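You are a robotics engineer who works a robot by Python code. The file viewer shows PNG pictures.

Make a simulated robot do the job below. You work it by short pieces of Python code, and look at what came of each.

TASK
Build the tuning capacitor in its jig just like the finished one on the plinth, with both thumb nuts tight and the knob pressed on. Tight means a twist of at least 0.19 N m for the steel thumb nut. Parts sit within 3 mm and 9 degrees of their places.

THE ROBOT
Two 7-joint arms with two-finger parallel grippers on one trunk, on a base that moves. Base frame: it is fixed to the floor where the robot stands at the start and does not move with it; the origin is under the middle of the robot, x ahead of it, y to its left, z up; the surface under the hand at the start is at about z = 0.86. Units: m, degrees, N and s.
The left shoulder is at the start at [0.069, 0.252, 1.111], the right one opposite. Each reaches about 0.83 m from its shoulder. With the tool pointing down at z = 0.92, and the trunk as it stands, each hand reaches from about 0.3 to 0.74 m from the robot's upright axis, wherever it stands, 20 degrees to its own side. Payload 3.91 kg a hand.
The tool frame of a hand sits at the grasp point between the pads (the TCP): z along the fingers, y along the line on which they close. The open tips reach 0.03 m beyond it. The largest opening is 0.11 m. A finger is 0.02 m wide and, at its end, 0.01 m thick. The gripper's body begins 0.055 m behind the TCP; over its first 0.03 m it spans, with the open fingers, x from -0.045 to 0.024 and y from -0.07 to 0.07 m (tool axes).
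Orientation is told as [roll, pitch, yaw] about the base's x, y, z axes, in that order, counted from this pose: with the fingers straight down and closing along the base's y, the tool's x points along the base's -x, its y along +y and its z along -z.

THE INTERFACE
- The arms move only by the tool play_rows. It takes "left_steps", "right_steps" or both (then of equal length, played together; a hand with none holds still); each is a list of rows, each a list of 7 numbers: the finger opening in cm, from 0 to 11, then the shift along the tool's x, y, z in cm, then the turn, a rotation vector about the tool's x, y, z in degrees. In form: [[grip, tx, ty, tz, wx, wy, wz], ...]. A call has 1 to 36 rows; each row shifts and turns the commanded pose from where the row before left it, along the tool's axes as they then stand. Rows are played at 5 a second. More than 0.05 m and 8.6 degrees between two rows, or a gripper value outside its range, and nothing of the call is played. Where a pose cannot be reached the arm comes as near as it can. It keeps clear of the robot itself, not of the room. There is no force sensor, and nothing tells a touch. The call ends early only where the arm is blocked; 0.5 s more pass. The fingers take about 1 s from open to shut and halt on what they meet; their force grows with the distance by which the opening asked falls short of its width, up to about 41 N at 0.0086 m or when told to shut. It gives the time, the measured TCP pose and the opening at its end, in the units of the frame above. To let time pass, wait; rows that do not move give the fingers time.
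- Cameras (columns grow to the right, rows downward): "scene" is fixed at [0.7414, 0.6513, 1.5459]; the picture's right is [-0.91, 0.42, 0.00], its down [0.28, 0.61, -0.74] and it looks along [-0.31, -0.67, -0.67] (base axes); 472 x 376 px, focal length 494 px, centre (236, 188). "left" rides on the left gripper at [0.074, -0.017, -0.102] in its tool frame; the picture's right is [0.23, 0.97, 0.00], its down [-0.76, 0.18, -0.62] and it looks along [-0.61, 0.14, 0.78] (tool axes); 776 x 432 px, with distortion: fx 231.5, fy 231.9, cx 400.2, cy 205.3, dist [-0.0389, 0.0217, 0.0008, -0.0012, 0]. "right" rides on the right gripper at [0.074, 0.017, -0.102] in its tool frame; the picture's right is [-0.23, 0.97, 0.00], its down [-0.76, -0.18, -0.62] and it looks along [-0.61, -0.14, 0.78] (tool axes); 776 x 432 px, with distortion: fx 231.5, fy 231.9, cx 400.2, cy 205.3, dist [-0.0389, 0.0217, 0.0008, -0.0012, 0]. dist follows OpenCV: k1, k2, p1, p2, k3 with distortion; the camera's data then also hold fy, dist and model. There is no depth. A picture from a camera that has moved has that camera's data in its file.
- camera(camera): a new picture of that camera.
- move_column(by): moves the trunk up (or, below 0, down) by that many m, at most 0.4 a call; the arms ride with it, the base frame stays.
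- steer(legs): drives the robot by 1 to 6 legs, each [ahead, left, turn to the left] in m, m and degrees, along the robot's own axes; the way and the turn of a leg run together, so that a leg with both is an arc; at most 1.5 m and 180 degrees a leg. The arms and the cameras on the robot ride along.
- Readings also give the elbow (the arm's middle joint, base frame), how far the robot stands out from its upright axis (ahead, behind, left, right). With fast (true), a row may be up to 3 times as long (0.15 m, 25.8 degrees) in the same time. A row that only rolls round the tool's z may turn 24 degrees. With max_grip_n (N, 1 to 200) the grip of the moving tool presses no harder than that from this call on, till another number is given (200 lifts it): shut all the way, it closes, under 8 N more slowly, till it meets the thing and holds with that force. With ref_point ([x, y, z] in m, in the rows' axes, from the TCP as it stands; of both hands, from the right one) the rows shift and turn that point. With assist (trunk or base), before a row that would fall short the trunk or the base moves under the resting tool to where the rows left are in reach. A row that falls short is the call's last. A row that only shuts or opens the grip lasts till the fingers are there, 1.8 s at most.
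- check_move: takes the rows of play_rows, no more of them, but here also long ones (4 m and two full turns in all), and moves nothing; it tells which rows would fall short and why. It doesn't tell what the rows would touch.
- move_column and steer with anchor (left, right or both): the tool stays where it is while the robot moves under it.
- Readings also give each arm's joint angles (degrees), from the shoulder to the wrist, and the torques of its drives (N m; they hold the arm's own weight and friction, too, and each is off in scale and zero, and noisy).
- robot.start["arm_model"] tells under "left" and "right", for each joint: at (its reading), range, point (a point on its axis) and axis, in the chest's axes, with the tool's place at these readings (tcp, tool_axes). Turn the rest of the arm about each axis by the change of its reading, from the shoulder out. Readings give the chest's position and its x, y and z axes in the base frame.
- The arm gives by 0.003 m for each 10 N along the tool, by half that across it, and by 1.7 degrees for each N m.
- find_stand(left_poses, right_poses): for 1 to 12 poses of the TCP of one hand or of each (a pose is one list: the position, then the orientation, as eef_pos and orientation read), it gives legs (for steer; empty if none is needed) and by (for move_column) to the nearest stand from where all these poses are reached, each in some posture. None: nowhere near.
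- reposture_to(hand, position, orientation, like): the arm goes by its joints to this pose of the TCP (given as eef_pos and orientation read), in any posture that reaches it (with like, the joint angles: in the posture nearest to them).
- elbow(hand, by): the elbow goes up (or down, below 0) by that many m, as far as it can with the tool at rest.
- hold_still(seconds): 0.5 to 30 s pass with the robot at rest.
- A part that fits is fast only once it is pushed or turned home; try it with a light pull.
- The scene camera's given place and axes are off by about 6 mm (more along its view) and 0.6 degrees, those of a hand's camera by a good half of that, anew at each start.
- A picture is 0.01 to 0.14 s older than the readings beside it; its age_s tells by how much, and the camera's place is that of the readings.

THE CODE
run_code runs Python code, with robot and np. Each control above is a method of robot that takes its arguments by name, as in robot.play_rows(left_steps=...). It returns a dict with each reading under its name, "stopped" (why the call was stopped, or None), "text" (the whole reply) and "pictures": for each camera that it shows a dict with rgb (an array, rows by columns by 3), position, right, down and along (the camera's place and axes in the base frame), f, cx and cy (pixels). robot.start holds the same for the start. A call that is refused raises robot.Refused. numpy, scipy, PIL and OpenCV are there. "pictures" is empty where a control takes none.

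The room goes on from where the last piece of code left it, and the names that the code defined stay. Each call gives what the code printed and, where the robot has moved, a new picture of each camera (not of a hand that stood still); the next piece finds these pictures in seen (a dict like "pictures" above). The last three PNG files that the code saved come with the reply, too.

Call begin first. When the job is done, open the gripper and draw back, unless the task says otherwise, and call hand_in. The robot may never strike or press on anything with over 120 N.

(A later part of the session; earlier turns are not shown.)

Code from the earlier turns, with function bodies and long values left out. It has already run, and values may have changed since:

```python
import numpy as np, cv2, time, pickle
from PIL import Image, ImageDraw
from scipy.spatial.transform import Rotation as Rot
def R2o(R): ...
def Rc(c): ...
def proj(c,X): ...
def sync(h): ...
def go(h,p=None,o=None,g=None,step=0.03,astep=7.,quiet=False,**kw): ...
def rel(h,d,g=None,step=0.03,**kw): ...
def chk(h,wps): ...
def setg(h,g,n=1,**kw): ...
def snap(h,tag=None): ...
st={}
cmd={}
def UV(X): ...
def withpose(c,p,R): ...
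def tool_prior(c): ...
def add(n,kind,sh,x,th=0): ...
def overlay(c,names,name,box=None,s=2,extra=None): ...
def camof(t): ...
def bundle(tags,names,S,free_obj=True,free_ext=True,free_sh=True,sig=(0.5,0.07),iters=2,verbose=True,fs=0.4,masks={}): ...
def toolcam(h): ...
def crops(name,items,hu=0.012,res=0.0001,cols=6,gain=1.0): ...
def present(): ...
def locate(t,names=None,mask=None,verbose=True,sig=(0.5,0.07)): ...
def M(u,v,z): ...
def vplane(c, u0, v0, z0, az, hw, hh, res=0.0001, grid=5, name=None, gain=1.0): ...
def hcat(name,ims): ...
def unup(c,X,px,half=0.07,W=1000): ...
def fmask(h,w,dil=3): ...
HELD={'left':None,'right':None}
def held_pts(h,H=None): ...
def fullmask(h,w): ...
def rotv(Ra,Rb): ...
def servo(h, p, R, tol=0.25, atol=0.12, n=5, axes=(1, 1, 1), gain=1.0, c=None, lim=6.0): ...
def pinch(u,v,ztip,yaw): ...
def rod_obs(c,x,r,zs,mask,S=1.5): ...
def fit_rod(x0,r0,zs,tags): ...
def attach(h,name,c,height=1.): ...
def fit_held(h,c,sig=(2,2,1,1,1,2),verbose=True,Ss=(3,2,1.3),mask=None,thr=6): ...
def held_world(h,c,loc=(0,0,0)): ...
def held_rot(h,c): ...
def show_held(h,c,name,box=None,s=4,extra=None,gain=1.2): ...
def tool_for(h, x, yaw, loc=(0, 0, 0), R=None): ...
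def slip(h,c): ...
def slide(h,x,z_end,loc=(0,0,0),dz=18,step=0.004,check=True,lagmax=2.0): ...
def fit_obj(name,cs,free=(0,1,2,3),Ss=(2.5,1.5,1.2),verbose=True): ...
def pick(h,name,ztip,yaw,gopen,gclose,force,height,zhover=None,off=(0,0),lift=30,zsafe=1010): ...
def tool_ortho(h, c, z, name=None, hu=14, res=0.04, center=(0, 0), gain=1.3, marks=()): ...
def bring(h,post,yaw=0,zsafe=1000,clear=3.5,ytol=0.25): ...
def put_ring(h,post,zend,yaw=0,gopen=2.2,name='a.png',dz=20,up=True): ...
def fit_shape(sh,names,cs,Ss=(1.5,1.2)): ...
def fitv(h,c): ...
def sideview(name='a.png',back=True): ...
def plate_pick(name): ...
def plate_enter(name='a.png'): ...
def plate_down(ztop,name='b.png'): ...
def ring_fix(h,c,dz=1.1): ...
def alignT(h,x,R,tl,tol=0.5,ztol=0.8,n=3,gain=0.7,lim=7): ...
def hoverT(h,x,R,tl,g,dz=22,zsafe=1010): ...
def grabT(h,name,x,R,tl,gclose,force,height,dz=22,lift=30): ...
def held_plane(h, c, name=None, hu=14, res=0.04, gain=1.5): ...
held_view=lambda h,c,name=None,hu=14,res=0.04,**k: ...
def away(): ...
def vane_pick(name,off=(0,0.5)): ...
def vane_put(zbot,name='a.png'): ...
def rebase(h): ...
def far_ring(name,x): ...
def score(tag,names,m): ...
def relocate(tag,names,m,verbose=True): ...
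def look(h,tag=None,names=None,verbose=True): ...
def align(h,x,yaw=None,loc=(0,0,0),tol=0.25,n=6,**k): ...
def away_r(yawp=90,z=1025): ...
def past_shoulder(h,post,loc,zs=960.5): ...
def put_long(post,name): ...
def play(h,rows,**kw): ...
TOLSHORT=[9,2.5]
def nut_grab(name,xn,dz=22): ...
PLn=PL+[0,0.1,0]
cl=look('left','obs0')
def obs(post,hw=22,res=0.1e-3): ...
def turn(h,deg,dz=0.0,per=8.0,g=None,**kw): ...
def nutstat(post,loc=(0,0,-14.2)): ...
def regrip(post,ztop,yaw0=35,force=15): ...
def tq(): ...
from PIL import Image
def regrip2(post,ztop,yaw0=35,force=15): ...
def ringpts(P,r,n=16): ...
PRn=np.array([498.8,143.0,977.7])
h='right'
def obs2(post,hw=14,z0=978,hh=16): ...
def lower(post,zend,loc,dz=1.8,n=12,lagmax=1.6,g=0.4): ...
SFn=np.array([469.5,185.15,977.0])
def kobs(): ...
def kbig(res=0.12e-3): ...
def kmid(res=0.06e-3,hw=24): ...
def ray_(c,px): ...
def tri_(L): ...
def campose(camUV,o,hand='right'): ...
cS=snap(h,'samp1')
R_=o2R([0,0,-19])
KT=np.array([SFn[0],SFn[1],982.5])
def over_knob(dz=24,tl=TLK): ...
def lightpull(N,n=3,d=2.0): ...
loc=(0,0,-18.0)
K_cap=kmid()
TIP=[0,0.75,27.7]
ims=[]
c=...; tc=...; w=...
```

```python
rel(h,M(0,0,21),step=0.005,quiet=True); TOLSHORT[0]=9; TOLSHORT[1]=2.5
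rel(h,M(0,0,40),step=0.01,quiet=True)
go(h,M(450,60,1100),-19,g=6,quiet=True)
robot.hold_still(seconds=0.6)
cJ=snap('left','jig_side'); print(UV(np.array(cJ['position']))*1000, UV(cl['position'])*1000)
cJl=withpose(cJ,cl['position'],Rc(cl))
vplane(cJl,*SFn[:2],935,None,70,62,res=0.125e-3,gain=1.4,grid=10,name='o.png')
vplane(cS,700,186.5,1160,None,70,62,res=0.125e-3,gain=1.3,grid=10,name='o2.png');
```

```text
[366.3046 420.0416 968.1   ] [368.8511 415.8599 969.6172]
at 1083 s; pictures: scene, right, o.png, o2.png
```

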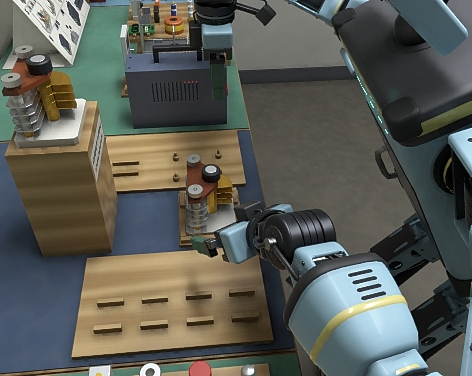

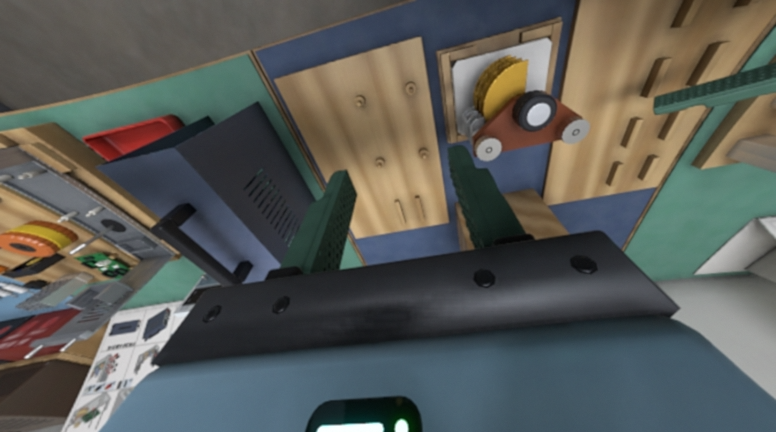

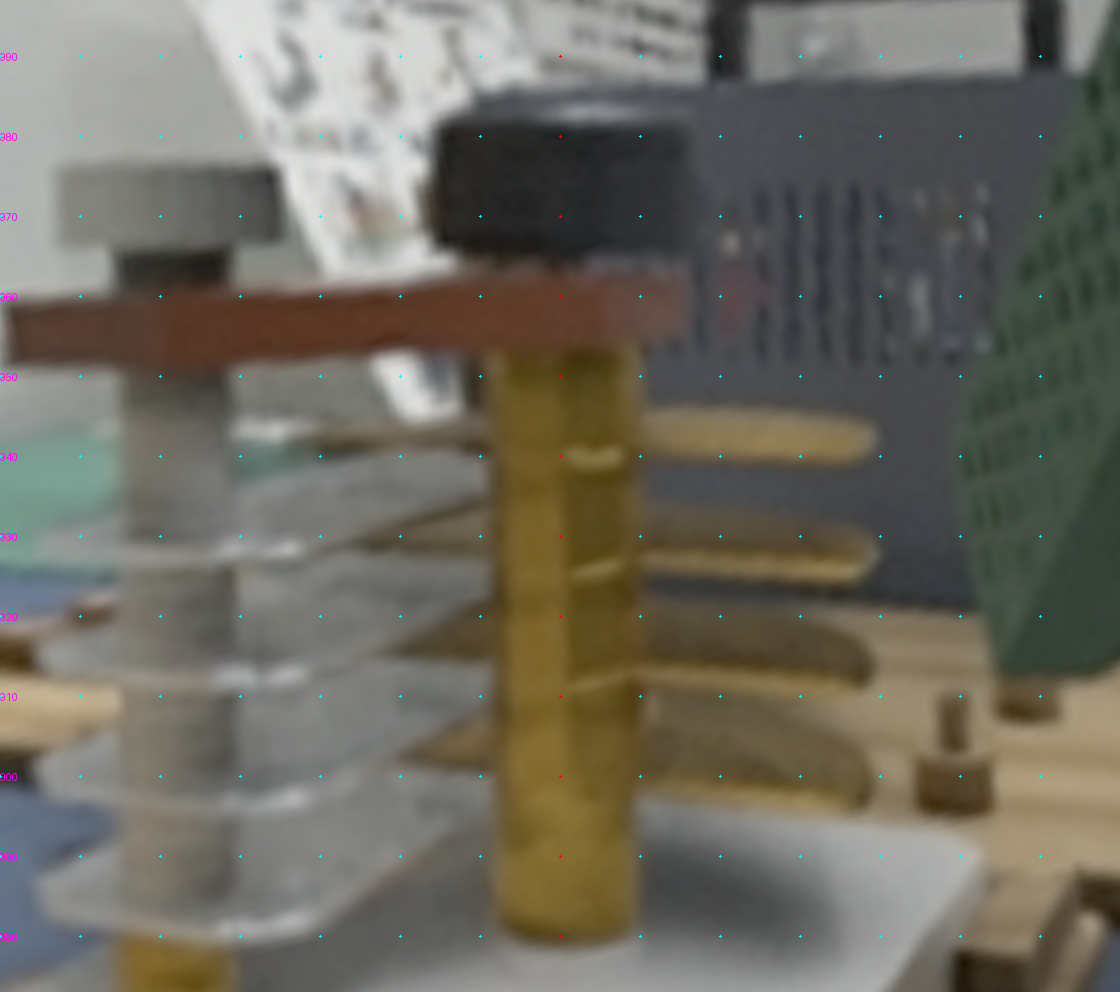

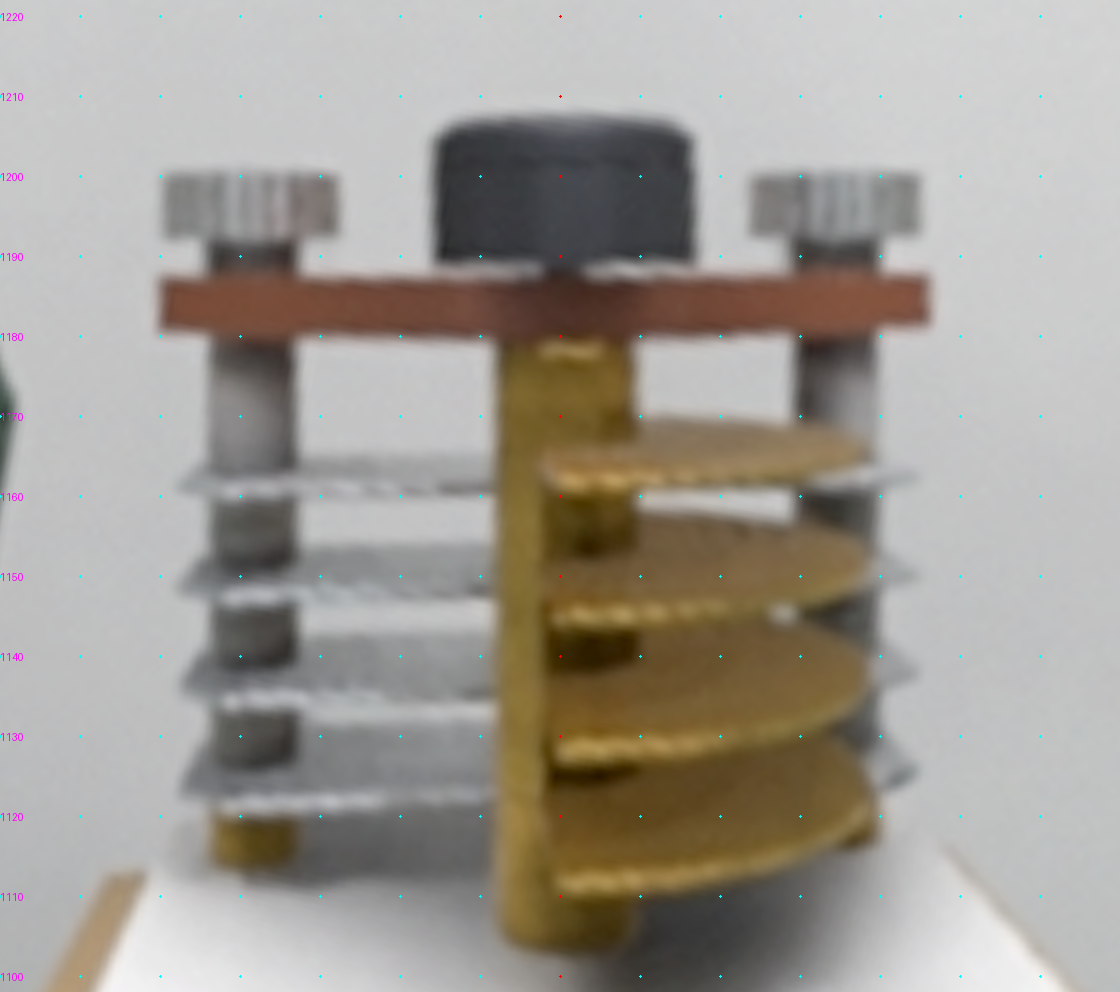

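```python
L='left'; print(UV(cmd[L][0])*1000,R2o(cmd[L][1]))
OBS=(cmd[L][0].copy(),cmd[L][1].copy()); dS=M(230.5,1.5,224.7)
p1=OBS[0]+M(0,25,60); p2=OBS[0]+M(60,40,224.7); p3=OBS[0]+dS+M(0,40,0); p4=OBS[0]+dS
print(chk(L,[(p1,OBS[1]),(p2,OBS[1]),(p3,OBS[1]),(p4,OBS[1])])['text'])
```

```text
[440. 315. 962.] [ -0. -52. -82.]
every row is in reach
every row is in reach
at 1083 s; pictures: scene
```

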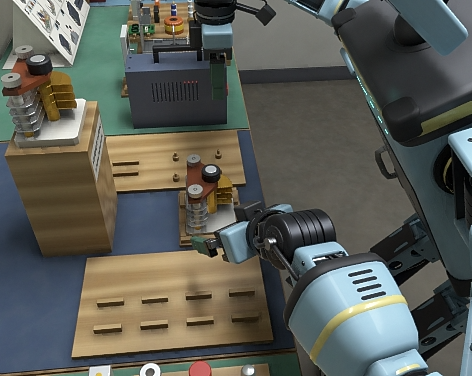

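```python
for p in (p1,p2,p3): go(L,p,OBS[1],quiet=True)
go(L,p4,OBS[1],step=0.015); robot.hold_still(seconds=0.6)
cS2=snap('left','samp2'); print(UV(np.array(cS2['position'])-np.array(cJ['position']))*1000)
# same located pose as the jig view, moved by the measured displacement
dpos=np.array(cS2['position'])-np.array(cJ['position']); dR=Rc(cS2)@Rc(cJ).T
print(Rot.from_matrix(dR).as_rotvec(degrees=True))
cS2l=withpose(cS2,cl['position']+dpos,dR@Rc(cl))
vplane(cS2l,700,186.65,935+224.7,None,70,62,res=0.125e-3,gain=1.4,grid=10,name='o.png');
```

```text
left t=1088.8 [0.7353 0.0803 1.1886] [0.2, -51.9, -82.2] w 0.1102 err mm [-1.7 -0.7  1.9] deg [ 0.1 -0.1 -0. ]
[231.2971   0.3204 225.9   ]
[-0.0624 -0.038   0.0349]
at 1089 s; pictures: scene, left, o.png
```

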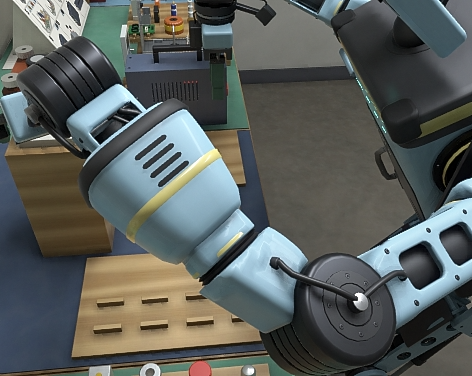

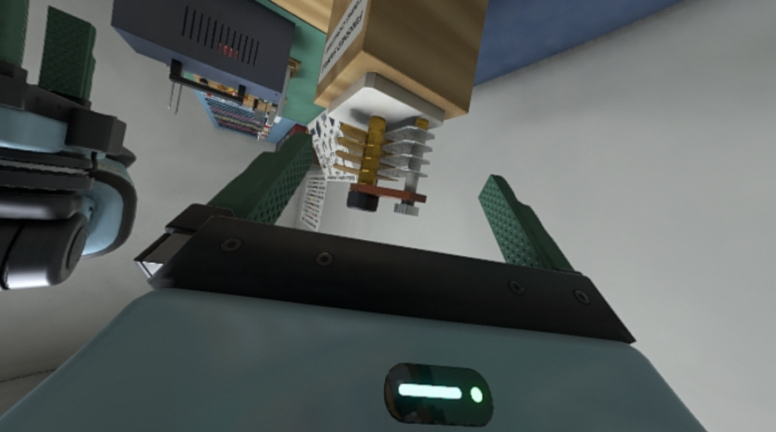

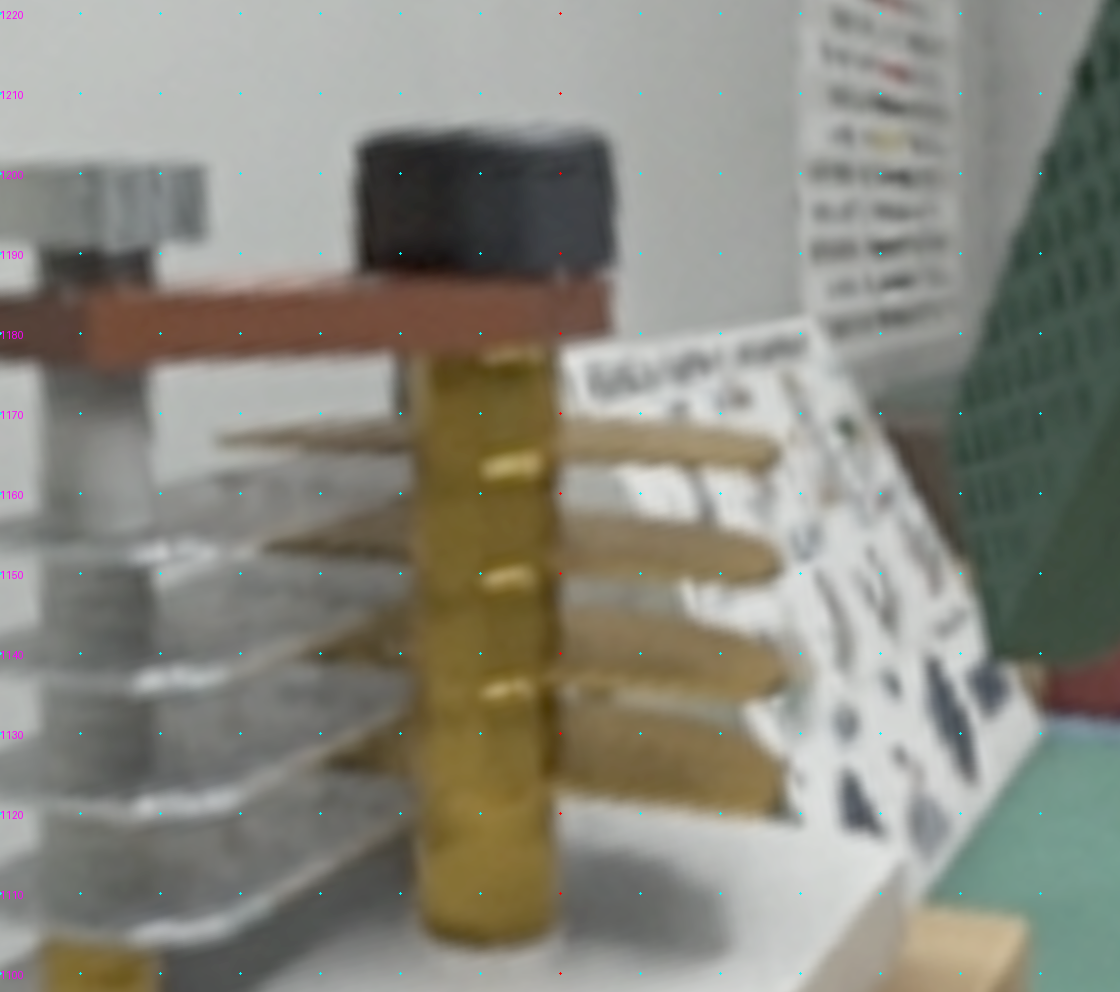

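```python
am=robot.start['arm_model']['right']
def jac(q,cp,ca):
    Rm_=np.eye(3); t=np.zeros(3); P_s=[]; A_s=[]
    for i in range(7):
        p0=np.array(am['point'][i]); a0=np.array(am['axis'][i]); a0/=np.linalg.norm(a0)
        P_s.append(Rm_@p0+t); A_s.append(Rm_@a0)
        Ri=Rot.from_rotvec(a0*np.radians(q[i]-am['at'][i])).as_matrix()
        t=Rm_@(p0-Ri@p0)+t; Rm_=Rm_@Ri
    tcp=Rm_@np.array(am['tcp'])+t; Cc=np.array(ca).T
    Jv=np.array([Cc@np.cross(a_,tcp-p_) for a_,p_ in zip(A_s,P_s)]).T; Jw=np.array([Cc@a_ for a_ in A_s]).T
    return np.array(cp)+Cc@tcp,Jv,Jw
cp=[0.1375,0.1467,1.126]; ca=st['chest axes']
# joint angles for the pressing pose, by a small IK from a known nearby posture
q=np.array([124,13,-82,98,-83,99,-99.]); tgt=np.array([0.5035,0.0215,0.9988])
for it in range(30):
    x,Jv,Jw=jac(q,cp,ca); q+=np.degrees(np.linalg.pinv(np.vstack([Jv,Jw]))@np.r_[tgt-x,0,0,0])
print(q.round(1)); print('Jz',Jv[2].round(3)); print('Jx',Jv[0].round(3)); print('Jy',Jv[1].round(3))
rows=np.array([[16.84, 0.99, 6.74, 0.05, -0.03, -0.24, -0.13],[16.02, -0.24, 6.27, 0.83, 0.44, -0.31, -0.08],[13.69, -0.22, 4.73, 0.73, 0.36, -0.33, -0.16],[12.14, -0.85, 3.41, 1.06, 0.33, -0.37, -0.1],[11.28, -1.04, 2.73, 1.4, 0.3, -0.47, -0.1],[9.84, -1.55, 1.61, 1.31, 0.29, -0.48, -0.12],[8.17, -1.74, 0.29, 1.79, 0.33, -0.68, -0.08],[7.24, -1.66, -0.29, 1.92, 0.34, -0.7, -0.17]])
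d=np.array([0.1,1.7,3.5,5.3,7.0,8.7,10.3,12.1])
sl=np.polyfit(d[1:],rows[1:],1)[0]; print('Nm/mm',sl.round(3)); print('N/mm per joint',(-sl/Jv[2]).round(2))
Fv=np.linalg.lstsq(Jv.T[:6],sl[:6],rcond=None)[0]; print('force per mm',Fv.round(2))
q0=np.array(am['at']); x0,Jv0,_=jac(q0,robot.start['chest position'],robot.start['chest axes']); print('start Jz',Jv0[2].round(3))
```

```text
[123.4  12.7 -82.5  99.7 -83.5  98.3 -97.2]
Jz [ 0.369  0.019  0.331 -0.026  0.003  0.002 -0.   ]
Jx [ 0.111  0.121  0.054 -0.254 -0.175 -0.071  0.   ]
Jy [-0.039 -0.424  0.131  0.115  0.07  -0.176 -0.   ]
Nm/mm [-0.824 -0.166 -0.63   0.117 -0.008 -0.041 -0.003]
N/mm per joint [    2.23     8.63     1.91     4.5      2.73    20.1  -4358.78]
force per mm [-0.05  0.3  -2.11]
start Jz [ 0.346  0.024  0.282 -0.082  0.    -0.     0.   ]
at 1089 s; pictures: none, as the robot has not moved
```

```python
for p in (p3,p2,p1): go(L,p,OBS[1],quiet=True)
go(L,OBS[0],OBS[1],step=0.012)
go(h,M(465,170,1070),-19,g=0.0,quiet=True)
go(h,M(SFn[0],SFn[1]-0.75,990+27.7),-19,step=0.012,quiet=True)
c=alignT(h,[SFn[0],SFn[1],987.5],R_,TIP,tol=0.7,ztol=1.0,lim=10)
TOLSHORT[0]=45; TOLSHORT[1]=4
ims=[kobs()]
def press_step(dz,step=0.002):
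    rel(h,M(0,0,-dz),step=step,quiet=True)
    c=look(h,verbose=False,names=['lb','rb','base']); pt,Rt=c['tool']; w=UV(pt+Rt@np.array(TIP)/1000)*1000; tc=UV(pt-cmd[h][0])*1000
    tq_=st['right_joint torques']; F=(16.9-tq_[0])/0.365; F3=(6.9-tq_[2])/0.33
    print(c['tag'],'tip z %.2f'%w[2],'xy',(w[:2]-SFn[:2]).round(2),'true-cmd',tc.round(1),'F %.0f %.0f'%(F,F3),'pos',st['right_eef_pos'],st['right_orientation'],st['stopped'])
    return w,tc,max(F,F3)
for dz in [6,6,6,5,2.5,2.5,2.5,2.5]:
    w,tc,F=press_step(dz)
    if w[2]<983.8 or F>66 or tc[2]>30 or st['stopped'] or np.hypot(*(w[:2]-SFn[:2]))>3: break
ims.append(kobs()); hcat('o.png',ims)
```

```text
left t=1095.5 [0.5168 0.1552 0.9622] [0.1, -51.9, -82.1] w 0.1102 err mm [-1.8  0.6  0.2] deg [ 0.1 -0.  -0. ]
  alignT p697 err [ 0.24  0.48 -2.78] ang [ 0.14  0.03 -0.18]
  alignT p698 err [-0.42  0.51 -1.35] ang [ 0.14  0.08 -0.17]
  alignT p699 err [ 0.61  0.32 -0.39] ang [ 0.14  0.09 -0.2 ]
p700 tip z 984.80 xy [-0.54  0.44] true-cmd [-0.5 -0.3  3.7] F 8 6 pos [0.5037, 0.0216, 1.0131] [0.0, -0.2, -18.9] None
p701 tip z 984.88 xy [-0.49  0.5 ] true-cmd [-0.5 -0.2  9.8] F 21 18 pos [0.5036, 0.0217, 1.0131] [0.1, -0.3, -18.9] None
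p702 tip z 984.86 xy [-0.47  0.56] true-cmd [-0.5 -0.2 15.8] F 34 31 pos [0.5035, 0.0216, 1.0131] [0.1, -0.4, -19.0] None
p703 tip z 984.57 xy [-0.48  0.45] true-cmd [-0.6 -0.4 20.5] F 45 40 pos [0.5034, 0.0217, 1.013] [0.2, -0.4, -19.0] None
p704 tip z 984.70 xy [-0.45  0.55] true-cmd [-0.6 -0.2 23.1] F 50 45 pos [0.5034, 0.0217, 1.013] [0.2, -0.4, -19.0] None
p705 tip z 984.60 xy [-0.45  0.48] true-cmd [-0.6 -0.3 25.5] F 55 49 pos [0.5034, 0.0217, 1.013] [0.2, -0.5, -19.0] None
p706 tip z 984.66 xy [-0.52  0.55] true-cmd [-0.7 -0.3 28.1] F 58 54 pos [0.5034, 0.0217, 1.013] [0.4, -0.5, -18.8] None
STOPPED stopped in row 2 (right hand): the arm was blocked; the commanded pose is now the measured one
time: 1105.4
left_eef_pos: [0.5166, 0.1546, 0.9637]
left_orientation: [0.3, -51.9, -82.2]
left_grip_width: 0.1102
left_joint angles: [99.8, 68.1, -76.2, 141.5, 70.7, -42.1, 14.8]
left_joint torques: [11.23, 2.79, 5.81, 1.28, -0.12, 0.81, -0.01]
left_elbow: [0.4741, 0.6106, 1.0702]
right_eef_pos: [0.5081, 0.0215, 1.0129]
right_orientation: [0.4, -0.6, -18.8]
right_grip_width: 0.0
right_joint angles: [131.7, 13.3, -88.7, 99.5, -77.6, 91.7, -94.1]
right_joint torques: [15.23, 0.41, 5.61, 0.9, 0.47, -0.07, -0.06]
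right_elbow: [0.3582, -0.2511, 1.1856]
right joints allow a turn about the tool's z of: [290.0, -80.0]
trunk travel left (down, up): [-0.376, 0.138]
robot x, y, heading: [0.0909, 0.1652, -19.6]
stands out: [0.489, 0.299, 0.615, 0.352]
chest position: [0.1398, 0.1472, 1.1203]
chest axes: [[0.825, -0.2929, -0.4832], [0.3346, 0.9424, 0.0001], [0.4554, -0.1617, 0.8755]]
stopped in row 2 (right hand): the arm was blocked; the commanded pose is now the measured one
Traceback (most recent call last):
  File "code141", line 16, in <module>
    w,tc,F=press_step(dz)
           ~~~~~~~~~~^^^^
  File "code141", line 10, in press_step
    rel(h,M(0,0,-dz),step=step,quiet=True)
    ~~~^^^^^^^^^^^^^^^^^^^^^^^^^^^^^^^^^^^
  File "code70", line 4, in play
    r=_play(h,rows,**kw); e,a=err(h)
RuntimeError: stopped
at 1105 s; pictures: scene, right, left
```

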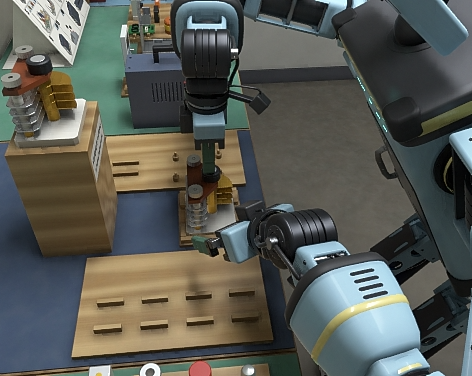

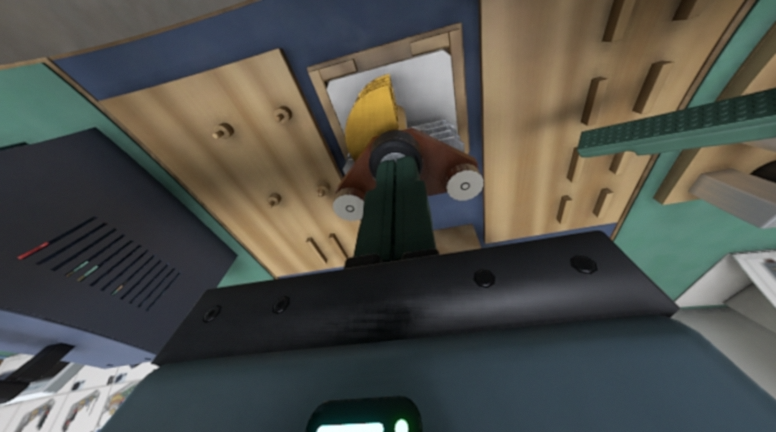

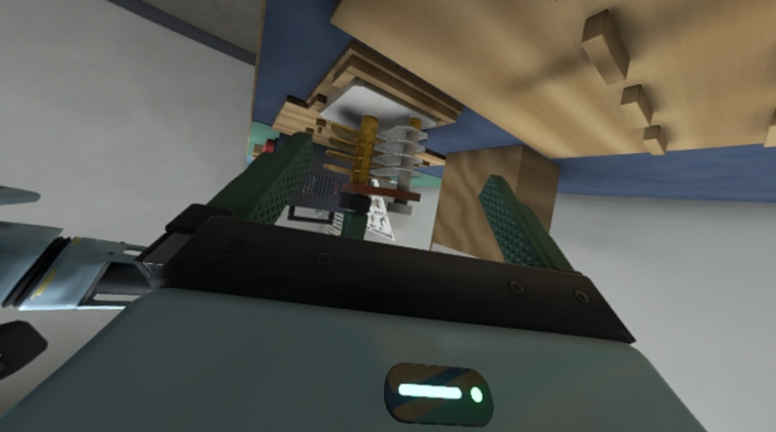

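```python
TOLSHORT[0]=9; TOLSHORT[1]=2.5; sync(h)
rel(h,M(0,0,25),step=0.006,quiet=True)
setg(h,4.4); go(h,M(SFn[0],SFn[1]-0.75,1030),-19,quiet=True)
c=look(h,names=['lb','rb','base'])
cl0=cl
hcat('o.png',[kbig()])
overlay(c,['base'],'o2.png',box=(300,0,500,220),s=5,extra=np.vstack([ringpts([*SFn[:2],984.5],10.3,16),ringpts([*PLn[:2],976.6],12.2,16),ringpts([*PRn[:2],976.6],12.2,16)]));
```

```text
right t=1108.2 [0.5075 0.0231 1.0356] [0.4, -0.6, -18.8] w 0.044 err mm [-0.6  1.6 -2.3] deg [0. 0. 0.]
p707 tool UV [ 467.83  184.18 1027.87] o [ -0.17  -0.11 -18.81] true-cmd [-1.67 -0.22 -2.13] dp [ 0.18 -0.13 -0.43 -0.1  -0.01 -0.  ] sd [0.17 0.15 0.11]
at 1110 s; pictures: scene, right, o.png, o2.png
```

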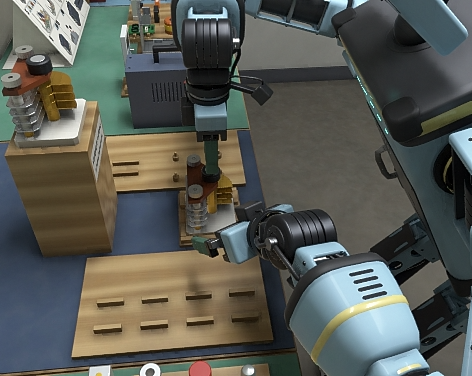

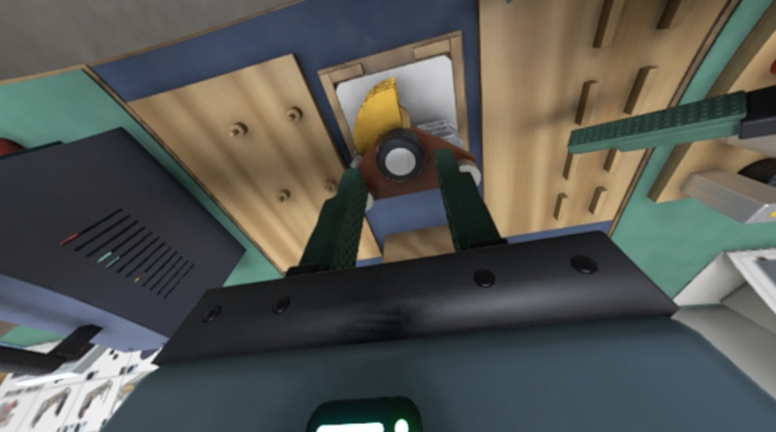

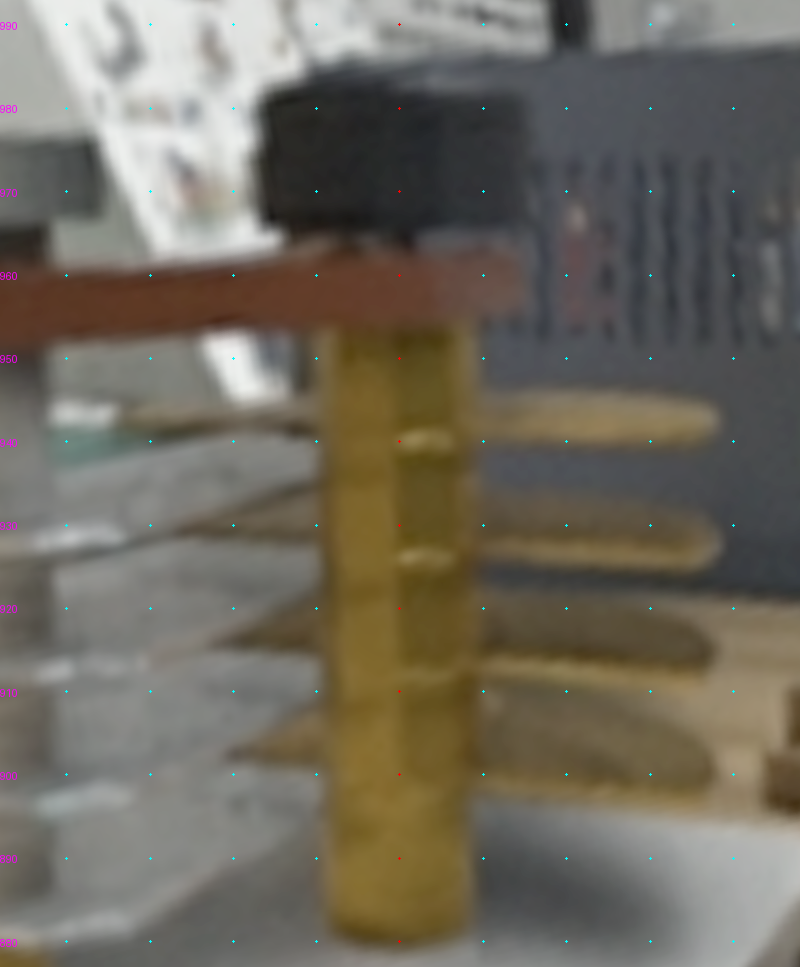

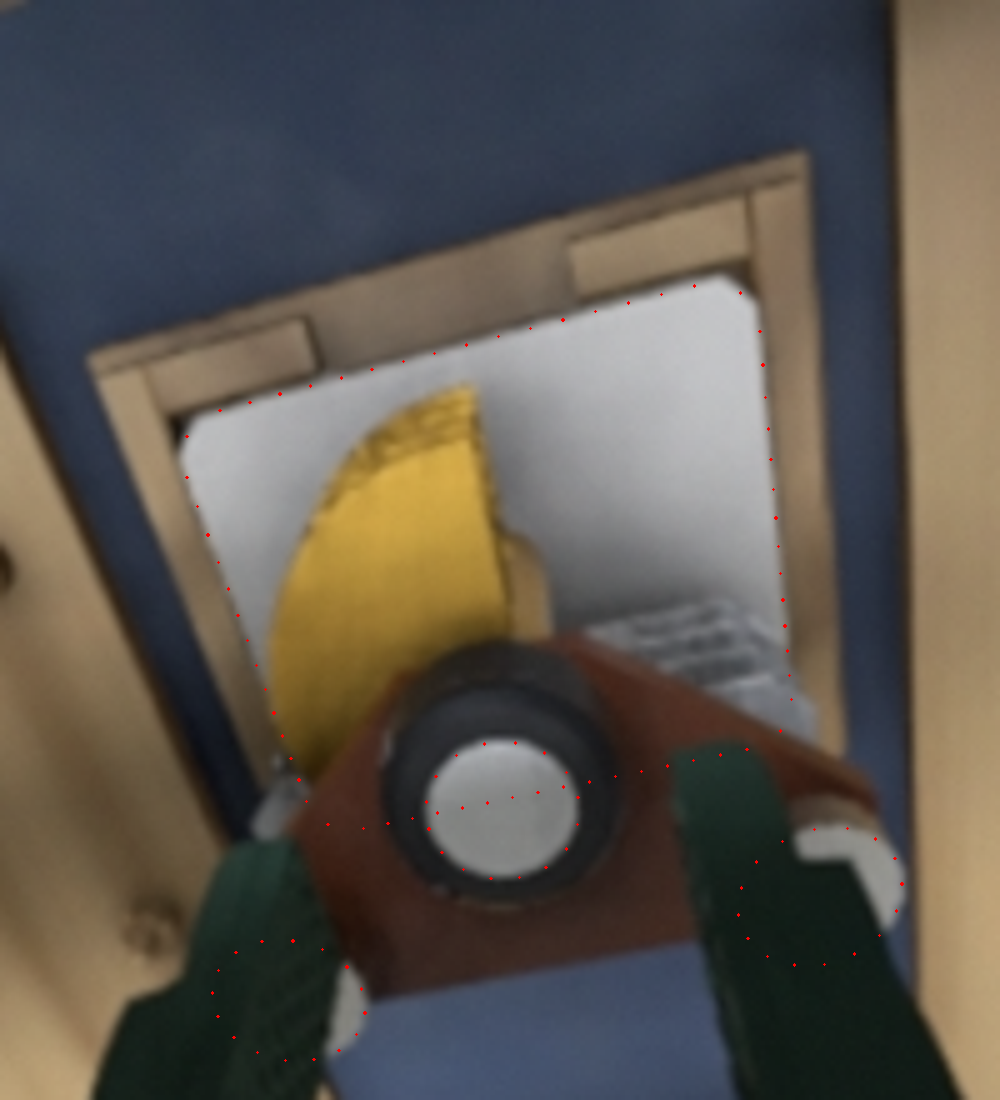

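```python
KT=np.array([SFn[0],SFn[1],983.2])
c=over_knob()
setg(h,2.0,max_grip_n=12)
def vaneview(c): 
    g=np.arange(-60,60,0.2); gu,gv=np.meshgrid(g,g,indexing='ij')
    Q=M(*SFn[:2],942.5)+(-gu[...,None])*M(1,0,0)+(-gv[...,None])*M(0,1,0)
    uv=proj(c,Q.reshape(-1,3)).reshape(gu.shape+(2,)).astype(np.float32)
    im=Image.fromarray(cv2.remap(c['rgb'],uv[...,0],uv[...,1],cv2.INTER_CUBIC)); d=ImageDraw.Draw(im); d.line([(300,0),(300,600)],fill=(255,0,0)); d.line([(0,300),(600,300)],fill=(255,0,0)); return im
c=look(h,verbose=False,names=['lb','rb','base']); ims=[vaneview(c)]; print(tq())
for a_ in (3,3): turn(h,a_); print(tq())
c=look(h,verbose=False,names=['lb','rb','base']); ims.append(vaneview(c))
for a_ in (-3,-3): turn(h,a_); print(tq())
c=look(h,verbose=False,names=['lb','rb','base']); ims.append(vaneview(c))
hcat('o.png',ims)
```

```text
alignT p708 err [0.51 0.38 1.79] ang [ 0.15 -0.01 -0.17]
  alignT p709 err [0.81 0.18 0.92] ang [ 0.18  0.01 -0.22]
  alignT p710 err [ 0.55 -0.81 -0.25] ang [ 0.17  0.01 -0.18]
  alignT p711 err [-0.32  0.15 -0.53] ang [ 0.16 -0.02 -0.21]
   p712 [0.12 1.24 0.45]
   p713 [0.21 0.31 0.49]
right t=1114.5 [0.5045 0.0207 0.9977] [-0.2, 0.4, -18.8] w 0.0327 err mm [-0.9 -0.9 -1.3] deg [-0.1  0.4  0.2]
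(-0.17, -93.7, -18.8, np.float64(-19.0), 0.0327)
(0.08, -91.0, -21.5, np.float64(-22.0), 0.0326)
(0.13, -87.6, -24.9, np.float64(-25.0), 0.0329)
(-0.18, -90.2, -22.1, np.float64(-22.0), 0.0326)
(-0.14, -93.2, -19.2, np.float64(-19.0), 0.0328)
at 1117 s; pictures: scene, right, o.png
```

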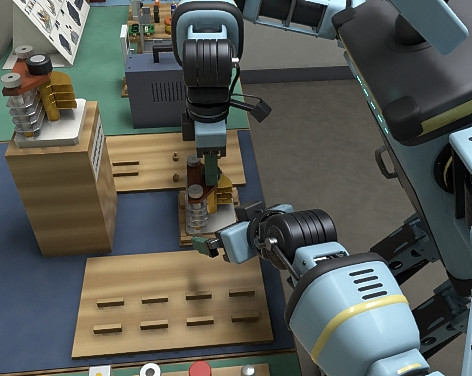

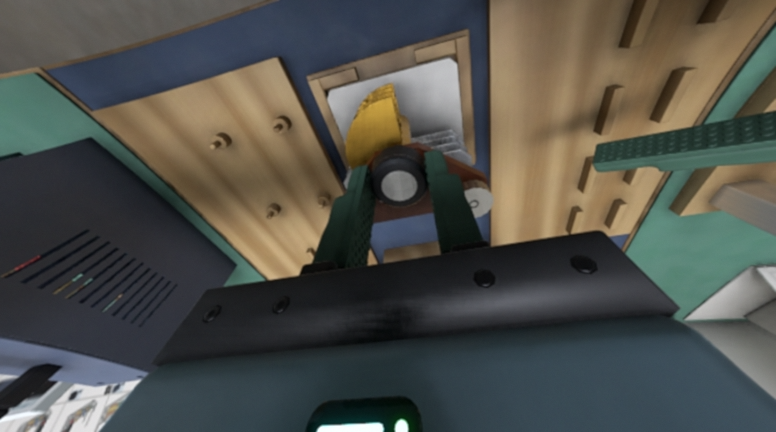

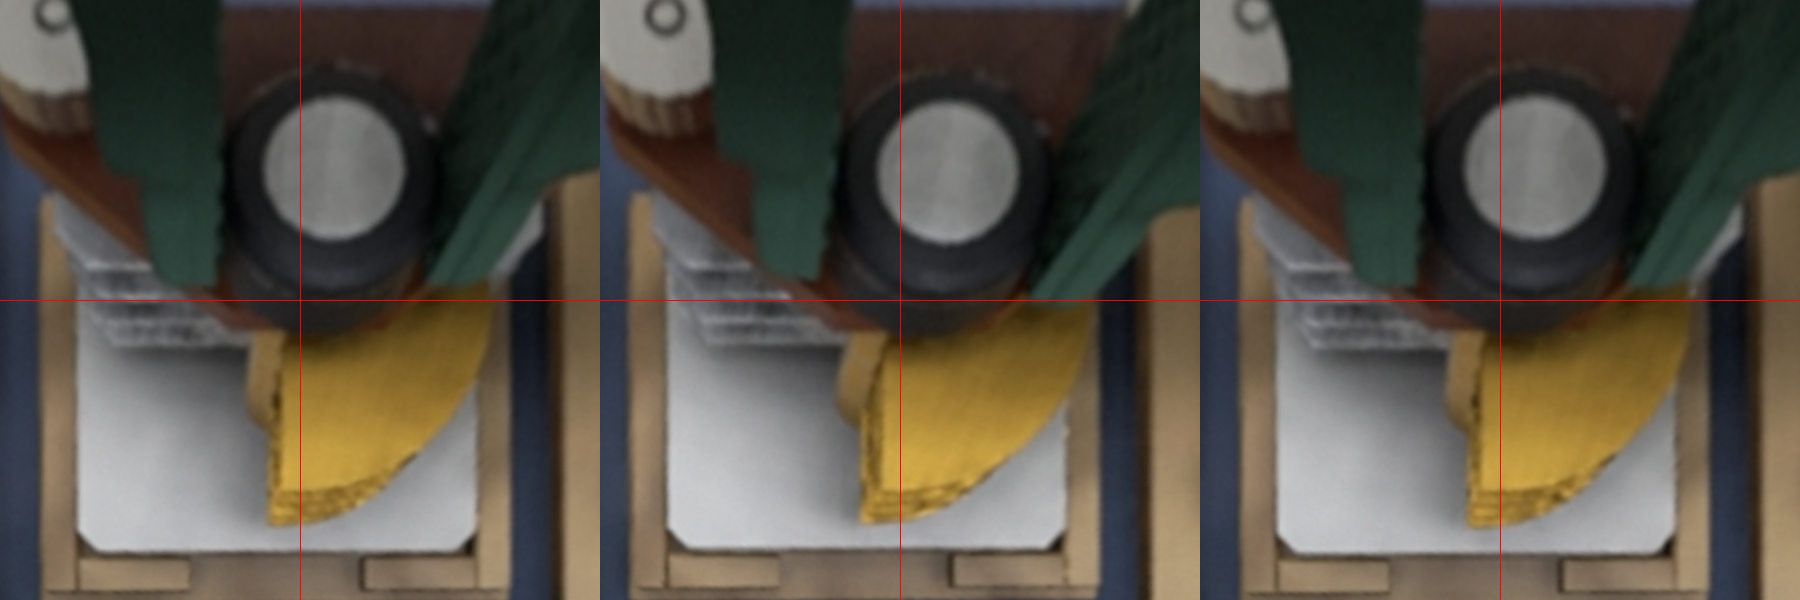

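```python
setg(h,4.4,max_grip_n=40)
A_=np.array(vplane(cJl,*SFn[:2],935,None,40,58,res=0.125e-3,gain=1.4,grid=0))
B_=np.array(vplane(cS2l,700+9.6*0.917,186.65+9.6*0.4,935+224.7,None,40,58,res=0.125e-3,gain=1.4,grid=0))
W=np.hstack([A_,B_]); im=Image.fromarray(W); d=ImageDraw.Draw(im)
for z in range(880,992,5):
    y=(993-z)*8; d.text((0,y-5),str(z),fill=(255,0,255))
    for x in range(30,W.shape[1],20): d.point((x,y),fill=(255,0,0)); d.point((x+1,y),fill=(255,0,0))
im.save('o.png')
# photometric gap of the sample in the level view
a_=np.array(vplane(cS,700,186.5,1188,None,20,8,res=0.05e-3,grid=0)).astype(float)
for x0,x1 in [(130,300),(520,680)]:
    pr=a_[:,x0:x1,1].mean(1); print(pr[::8].round(0))
```

```text
right t=1117.4 [0.5036 0.023  0.9973] [-0.1, 0.3, -19.0] w 0.0435 err mm [-1.8  1.4 -1.7] deg [0.  0.3 0. ]
[ 37.  37.  37.  37.  37.  37.  37.  37.  37.  37.  36.  35.  34.  33.  35.  44.  59.  79.  98. 110. 112. 104.  87.  68.  53.  45.  42.  44.  45.  46.  46.
  47.  47.  47.  47.  47.  47.  46.  47.  52.]
[ 43.  43.  43.  43.  42.  42.  42.  42.  42.  42.  41.  40.  39.  38.  40.  52.  72.  96. 119. 130. 124. 104.  80.  59.  44.  38.  37.  38.  39.  40.  40.
  40.  41.  41.  41.  41.  40.  41.  46.  54.]
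at 1118 s; pictures: scene, right, o.png
```

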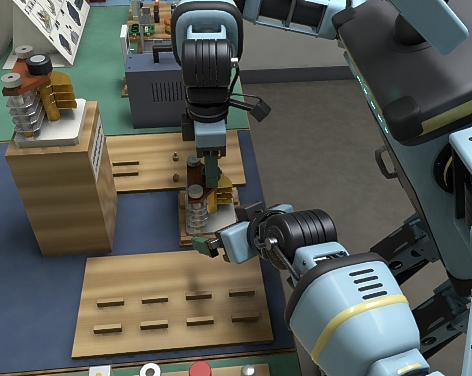

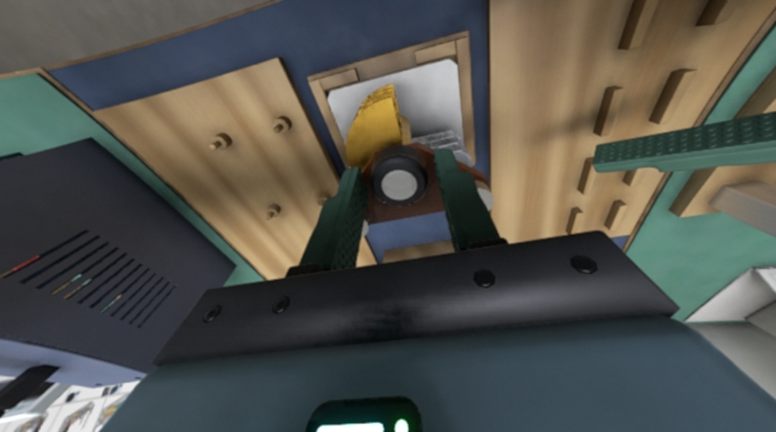

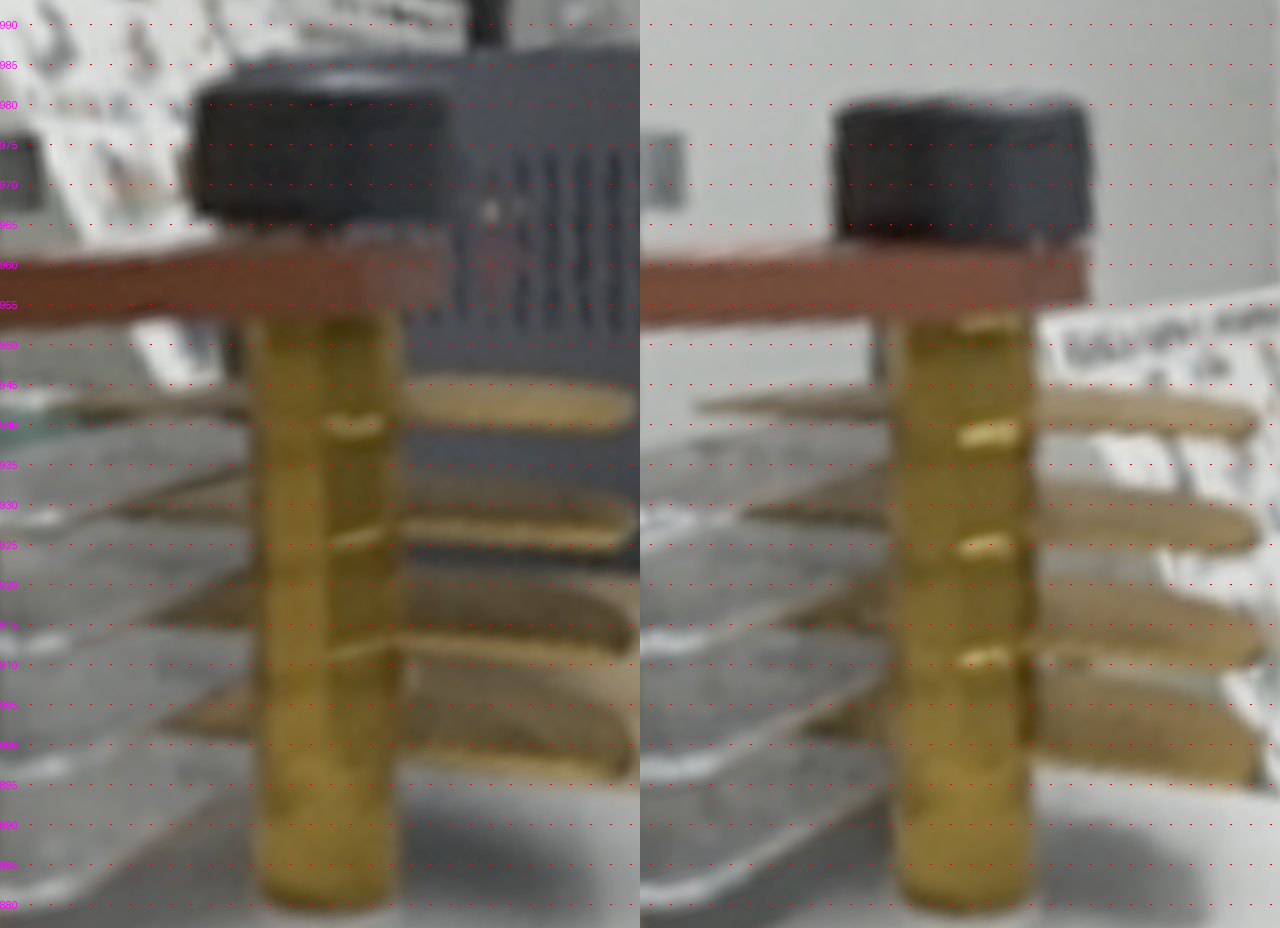

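```python
def kgap(verbose=False):
    cc=snap('left','tmp'); cc=withpose(cc,cl['position'],Rc(cl)); a_=np.array(vplane(cc,*SFn[:2],968,None,20,22,res=0.1e-3,grid=0)).astype(float)
    # knob top highlight and lower plate edge, in columns right of the fingers
    pr=a_[:,250:310].mean((1,2)); z=990-np.arange(len(pr))*0.1
    s=(z>978)&(z<989.5); zt=z[s][np.argmax(pr[s])]
    rd=(a_[:,250:330,0]-a_[:,250:330,2]).mean(1); s=(z>956)&(z<968); 
    thr=0.5*(rd[(z>957)&(z<960)].mean()+rd[(z>966)&(z<968)].mean()); zp=z[s][np.argmax(rd[s]>thr)]
    return round(zt,1),round(zp,1),round(zt-zp,1)
print(kgap())
for N in (3,5,7):
    setg(h,2.6,max_grip_n=N); robot.hold_still(seconds=0.8); out=[kgap()]
    for i in range(4):
        rel(h,M(0,0,1.6),step=0.002,quiet=True); out.append(kgap()); print('   ',N,st['right_joint torques'],st['right_eef_pos'],out[-1])
        if out[-1][2]-out[0][2]>0.8 or out[-1][1]-out[0][1]>1.2: break
    moved=out[-1][2]-out[0][2]>0.8 or out[-1][1]-out[0][1]>1.2
    if moved: break
    setg(h,4.2,max_grip_n=40); rel(h,M(0,0,-6.4),step=0.004,quiet=True)
print('moved',moved); kobs().save('o.png')
```

```text
(np.float64(982.1), np.float64(962.9), np.float64(19.2))
right t=1118.7 [0.5036 0.023  0.9973] [-0.1, 0.3, -19.0] w 0.0329 err mm [-1.8  1.4 -1.7] deg [0.  0.3 0. ]
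    3 [17.5, 0.66, 7.12, -0.21, 0.03, -0.16, -0.17] [0.5027, 0.0228, 0.9989] (np.float64(984.1), np.float64(963.1), np.float64(21.0))
moved True
at 1121 s; pictures: scene, right, o.png
```

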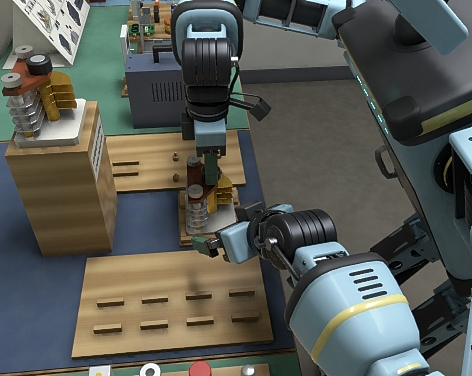

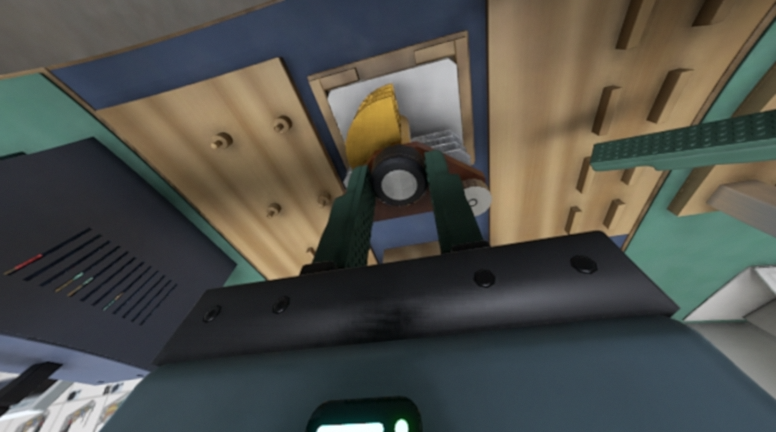

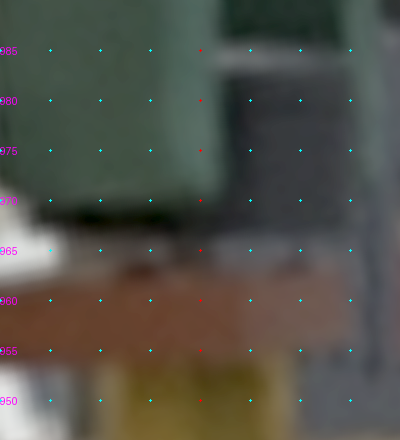

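```python
def kgap_of(cc):
    cc=withpose(cc,cl['position'],Rc(cl)); a_=np.array(vplane(cc,*SFn[:2],968,None,20,22,res=0.1e-3,grid=0)).astype(float)
    pr=a_[:,250:310].mean((1,2)); z=990-np.arange(len(pr))*0.1
    s=(z>978)&(z<985.8); zt=z[s][np.argmax(pr[s])]
    rd=(a_[:,250:330,0]-a_[:,250:330,2]).mean(1); s=(z>956)&(z<968)
    thr=0.5*(rd[(z>957)&(z<960)].mean()+rd[(z>966)&(z<968)].mean()); zp=z[s][np.argmax(rd[s]>thr)]
    return float(round(zt,1)),float(round(zp,1)),float(round(zt-zp,1))
kgap=lambda: kgap_of(snap('left','tmp'))
print('caught (stored)',kgap_of(cJ)); print('held',kgap()); ims=[kobs()]
setg(h,4.2,max_grip_n=40); robot.hold_still(seconds=0.8); print('released',kgap(),kgap()); ims.append(kobs()); hcat('o.png',ims)
```

```text
caught (stored) (983.0, 962.8, 20.2)
held (984.1, 963.1, 21.0)
right t=1121.5 [0.5026 0.0228 0.9989] [-0.1, 0.3, -19.0] w 0.0418 err mm [-2.8  1.2 -1.7] deg [0.  0.3 0. ]
released (982.1, 963.1, 19.0) (982.1, 963.0, 19.1)
at 1122 s; pictures: scene, right, o.png
```

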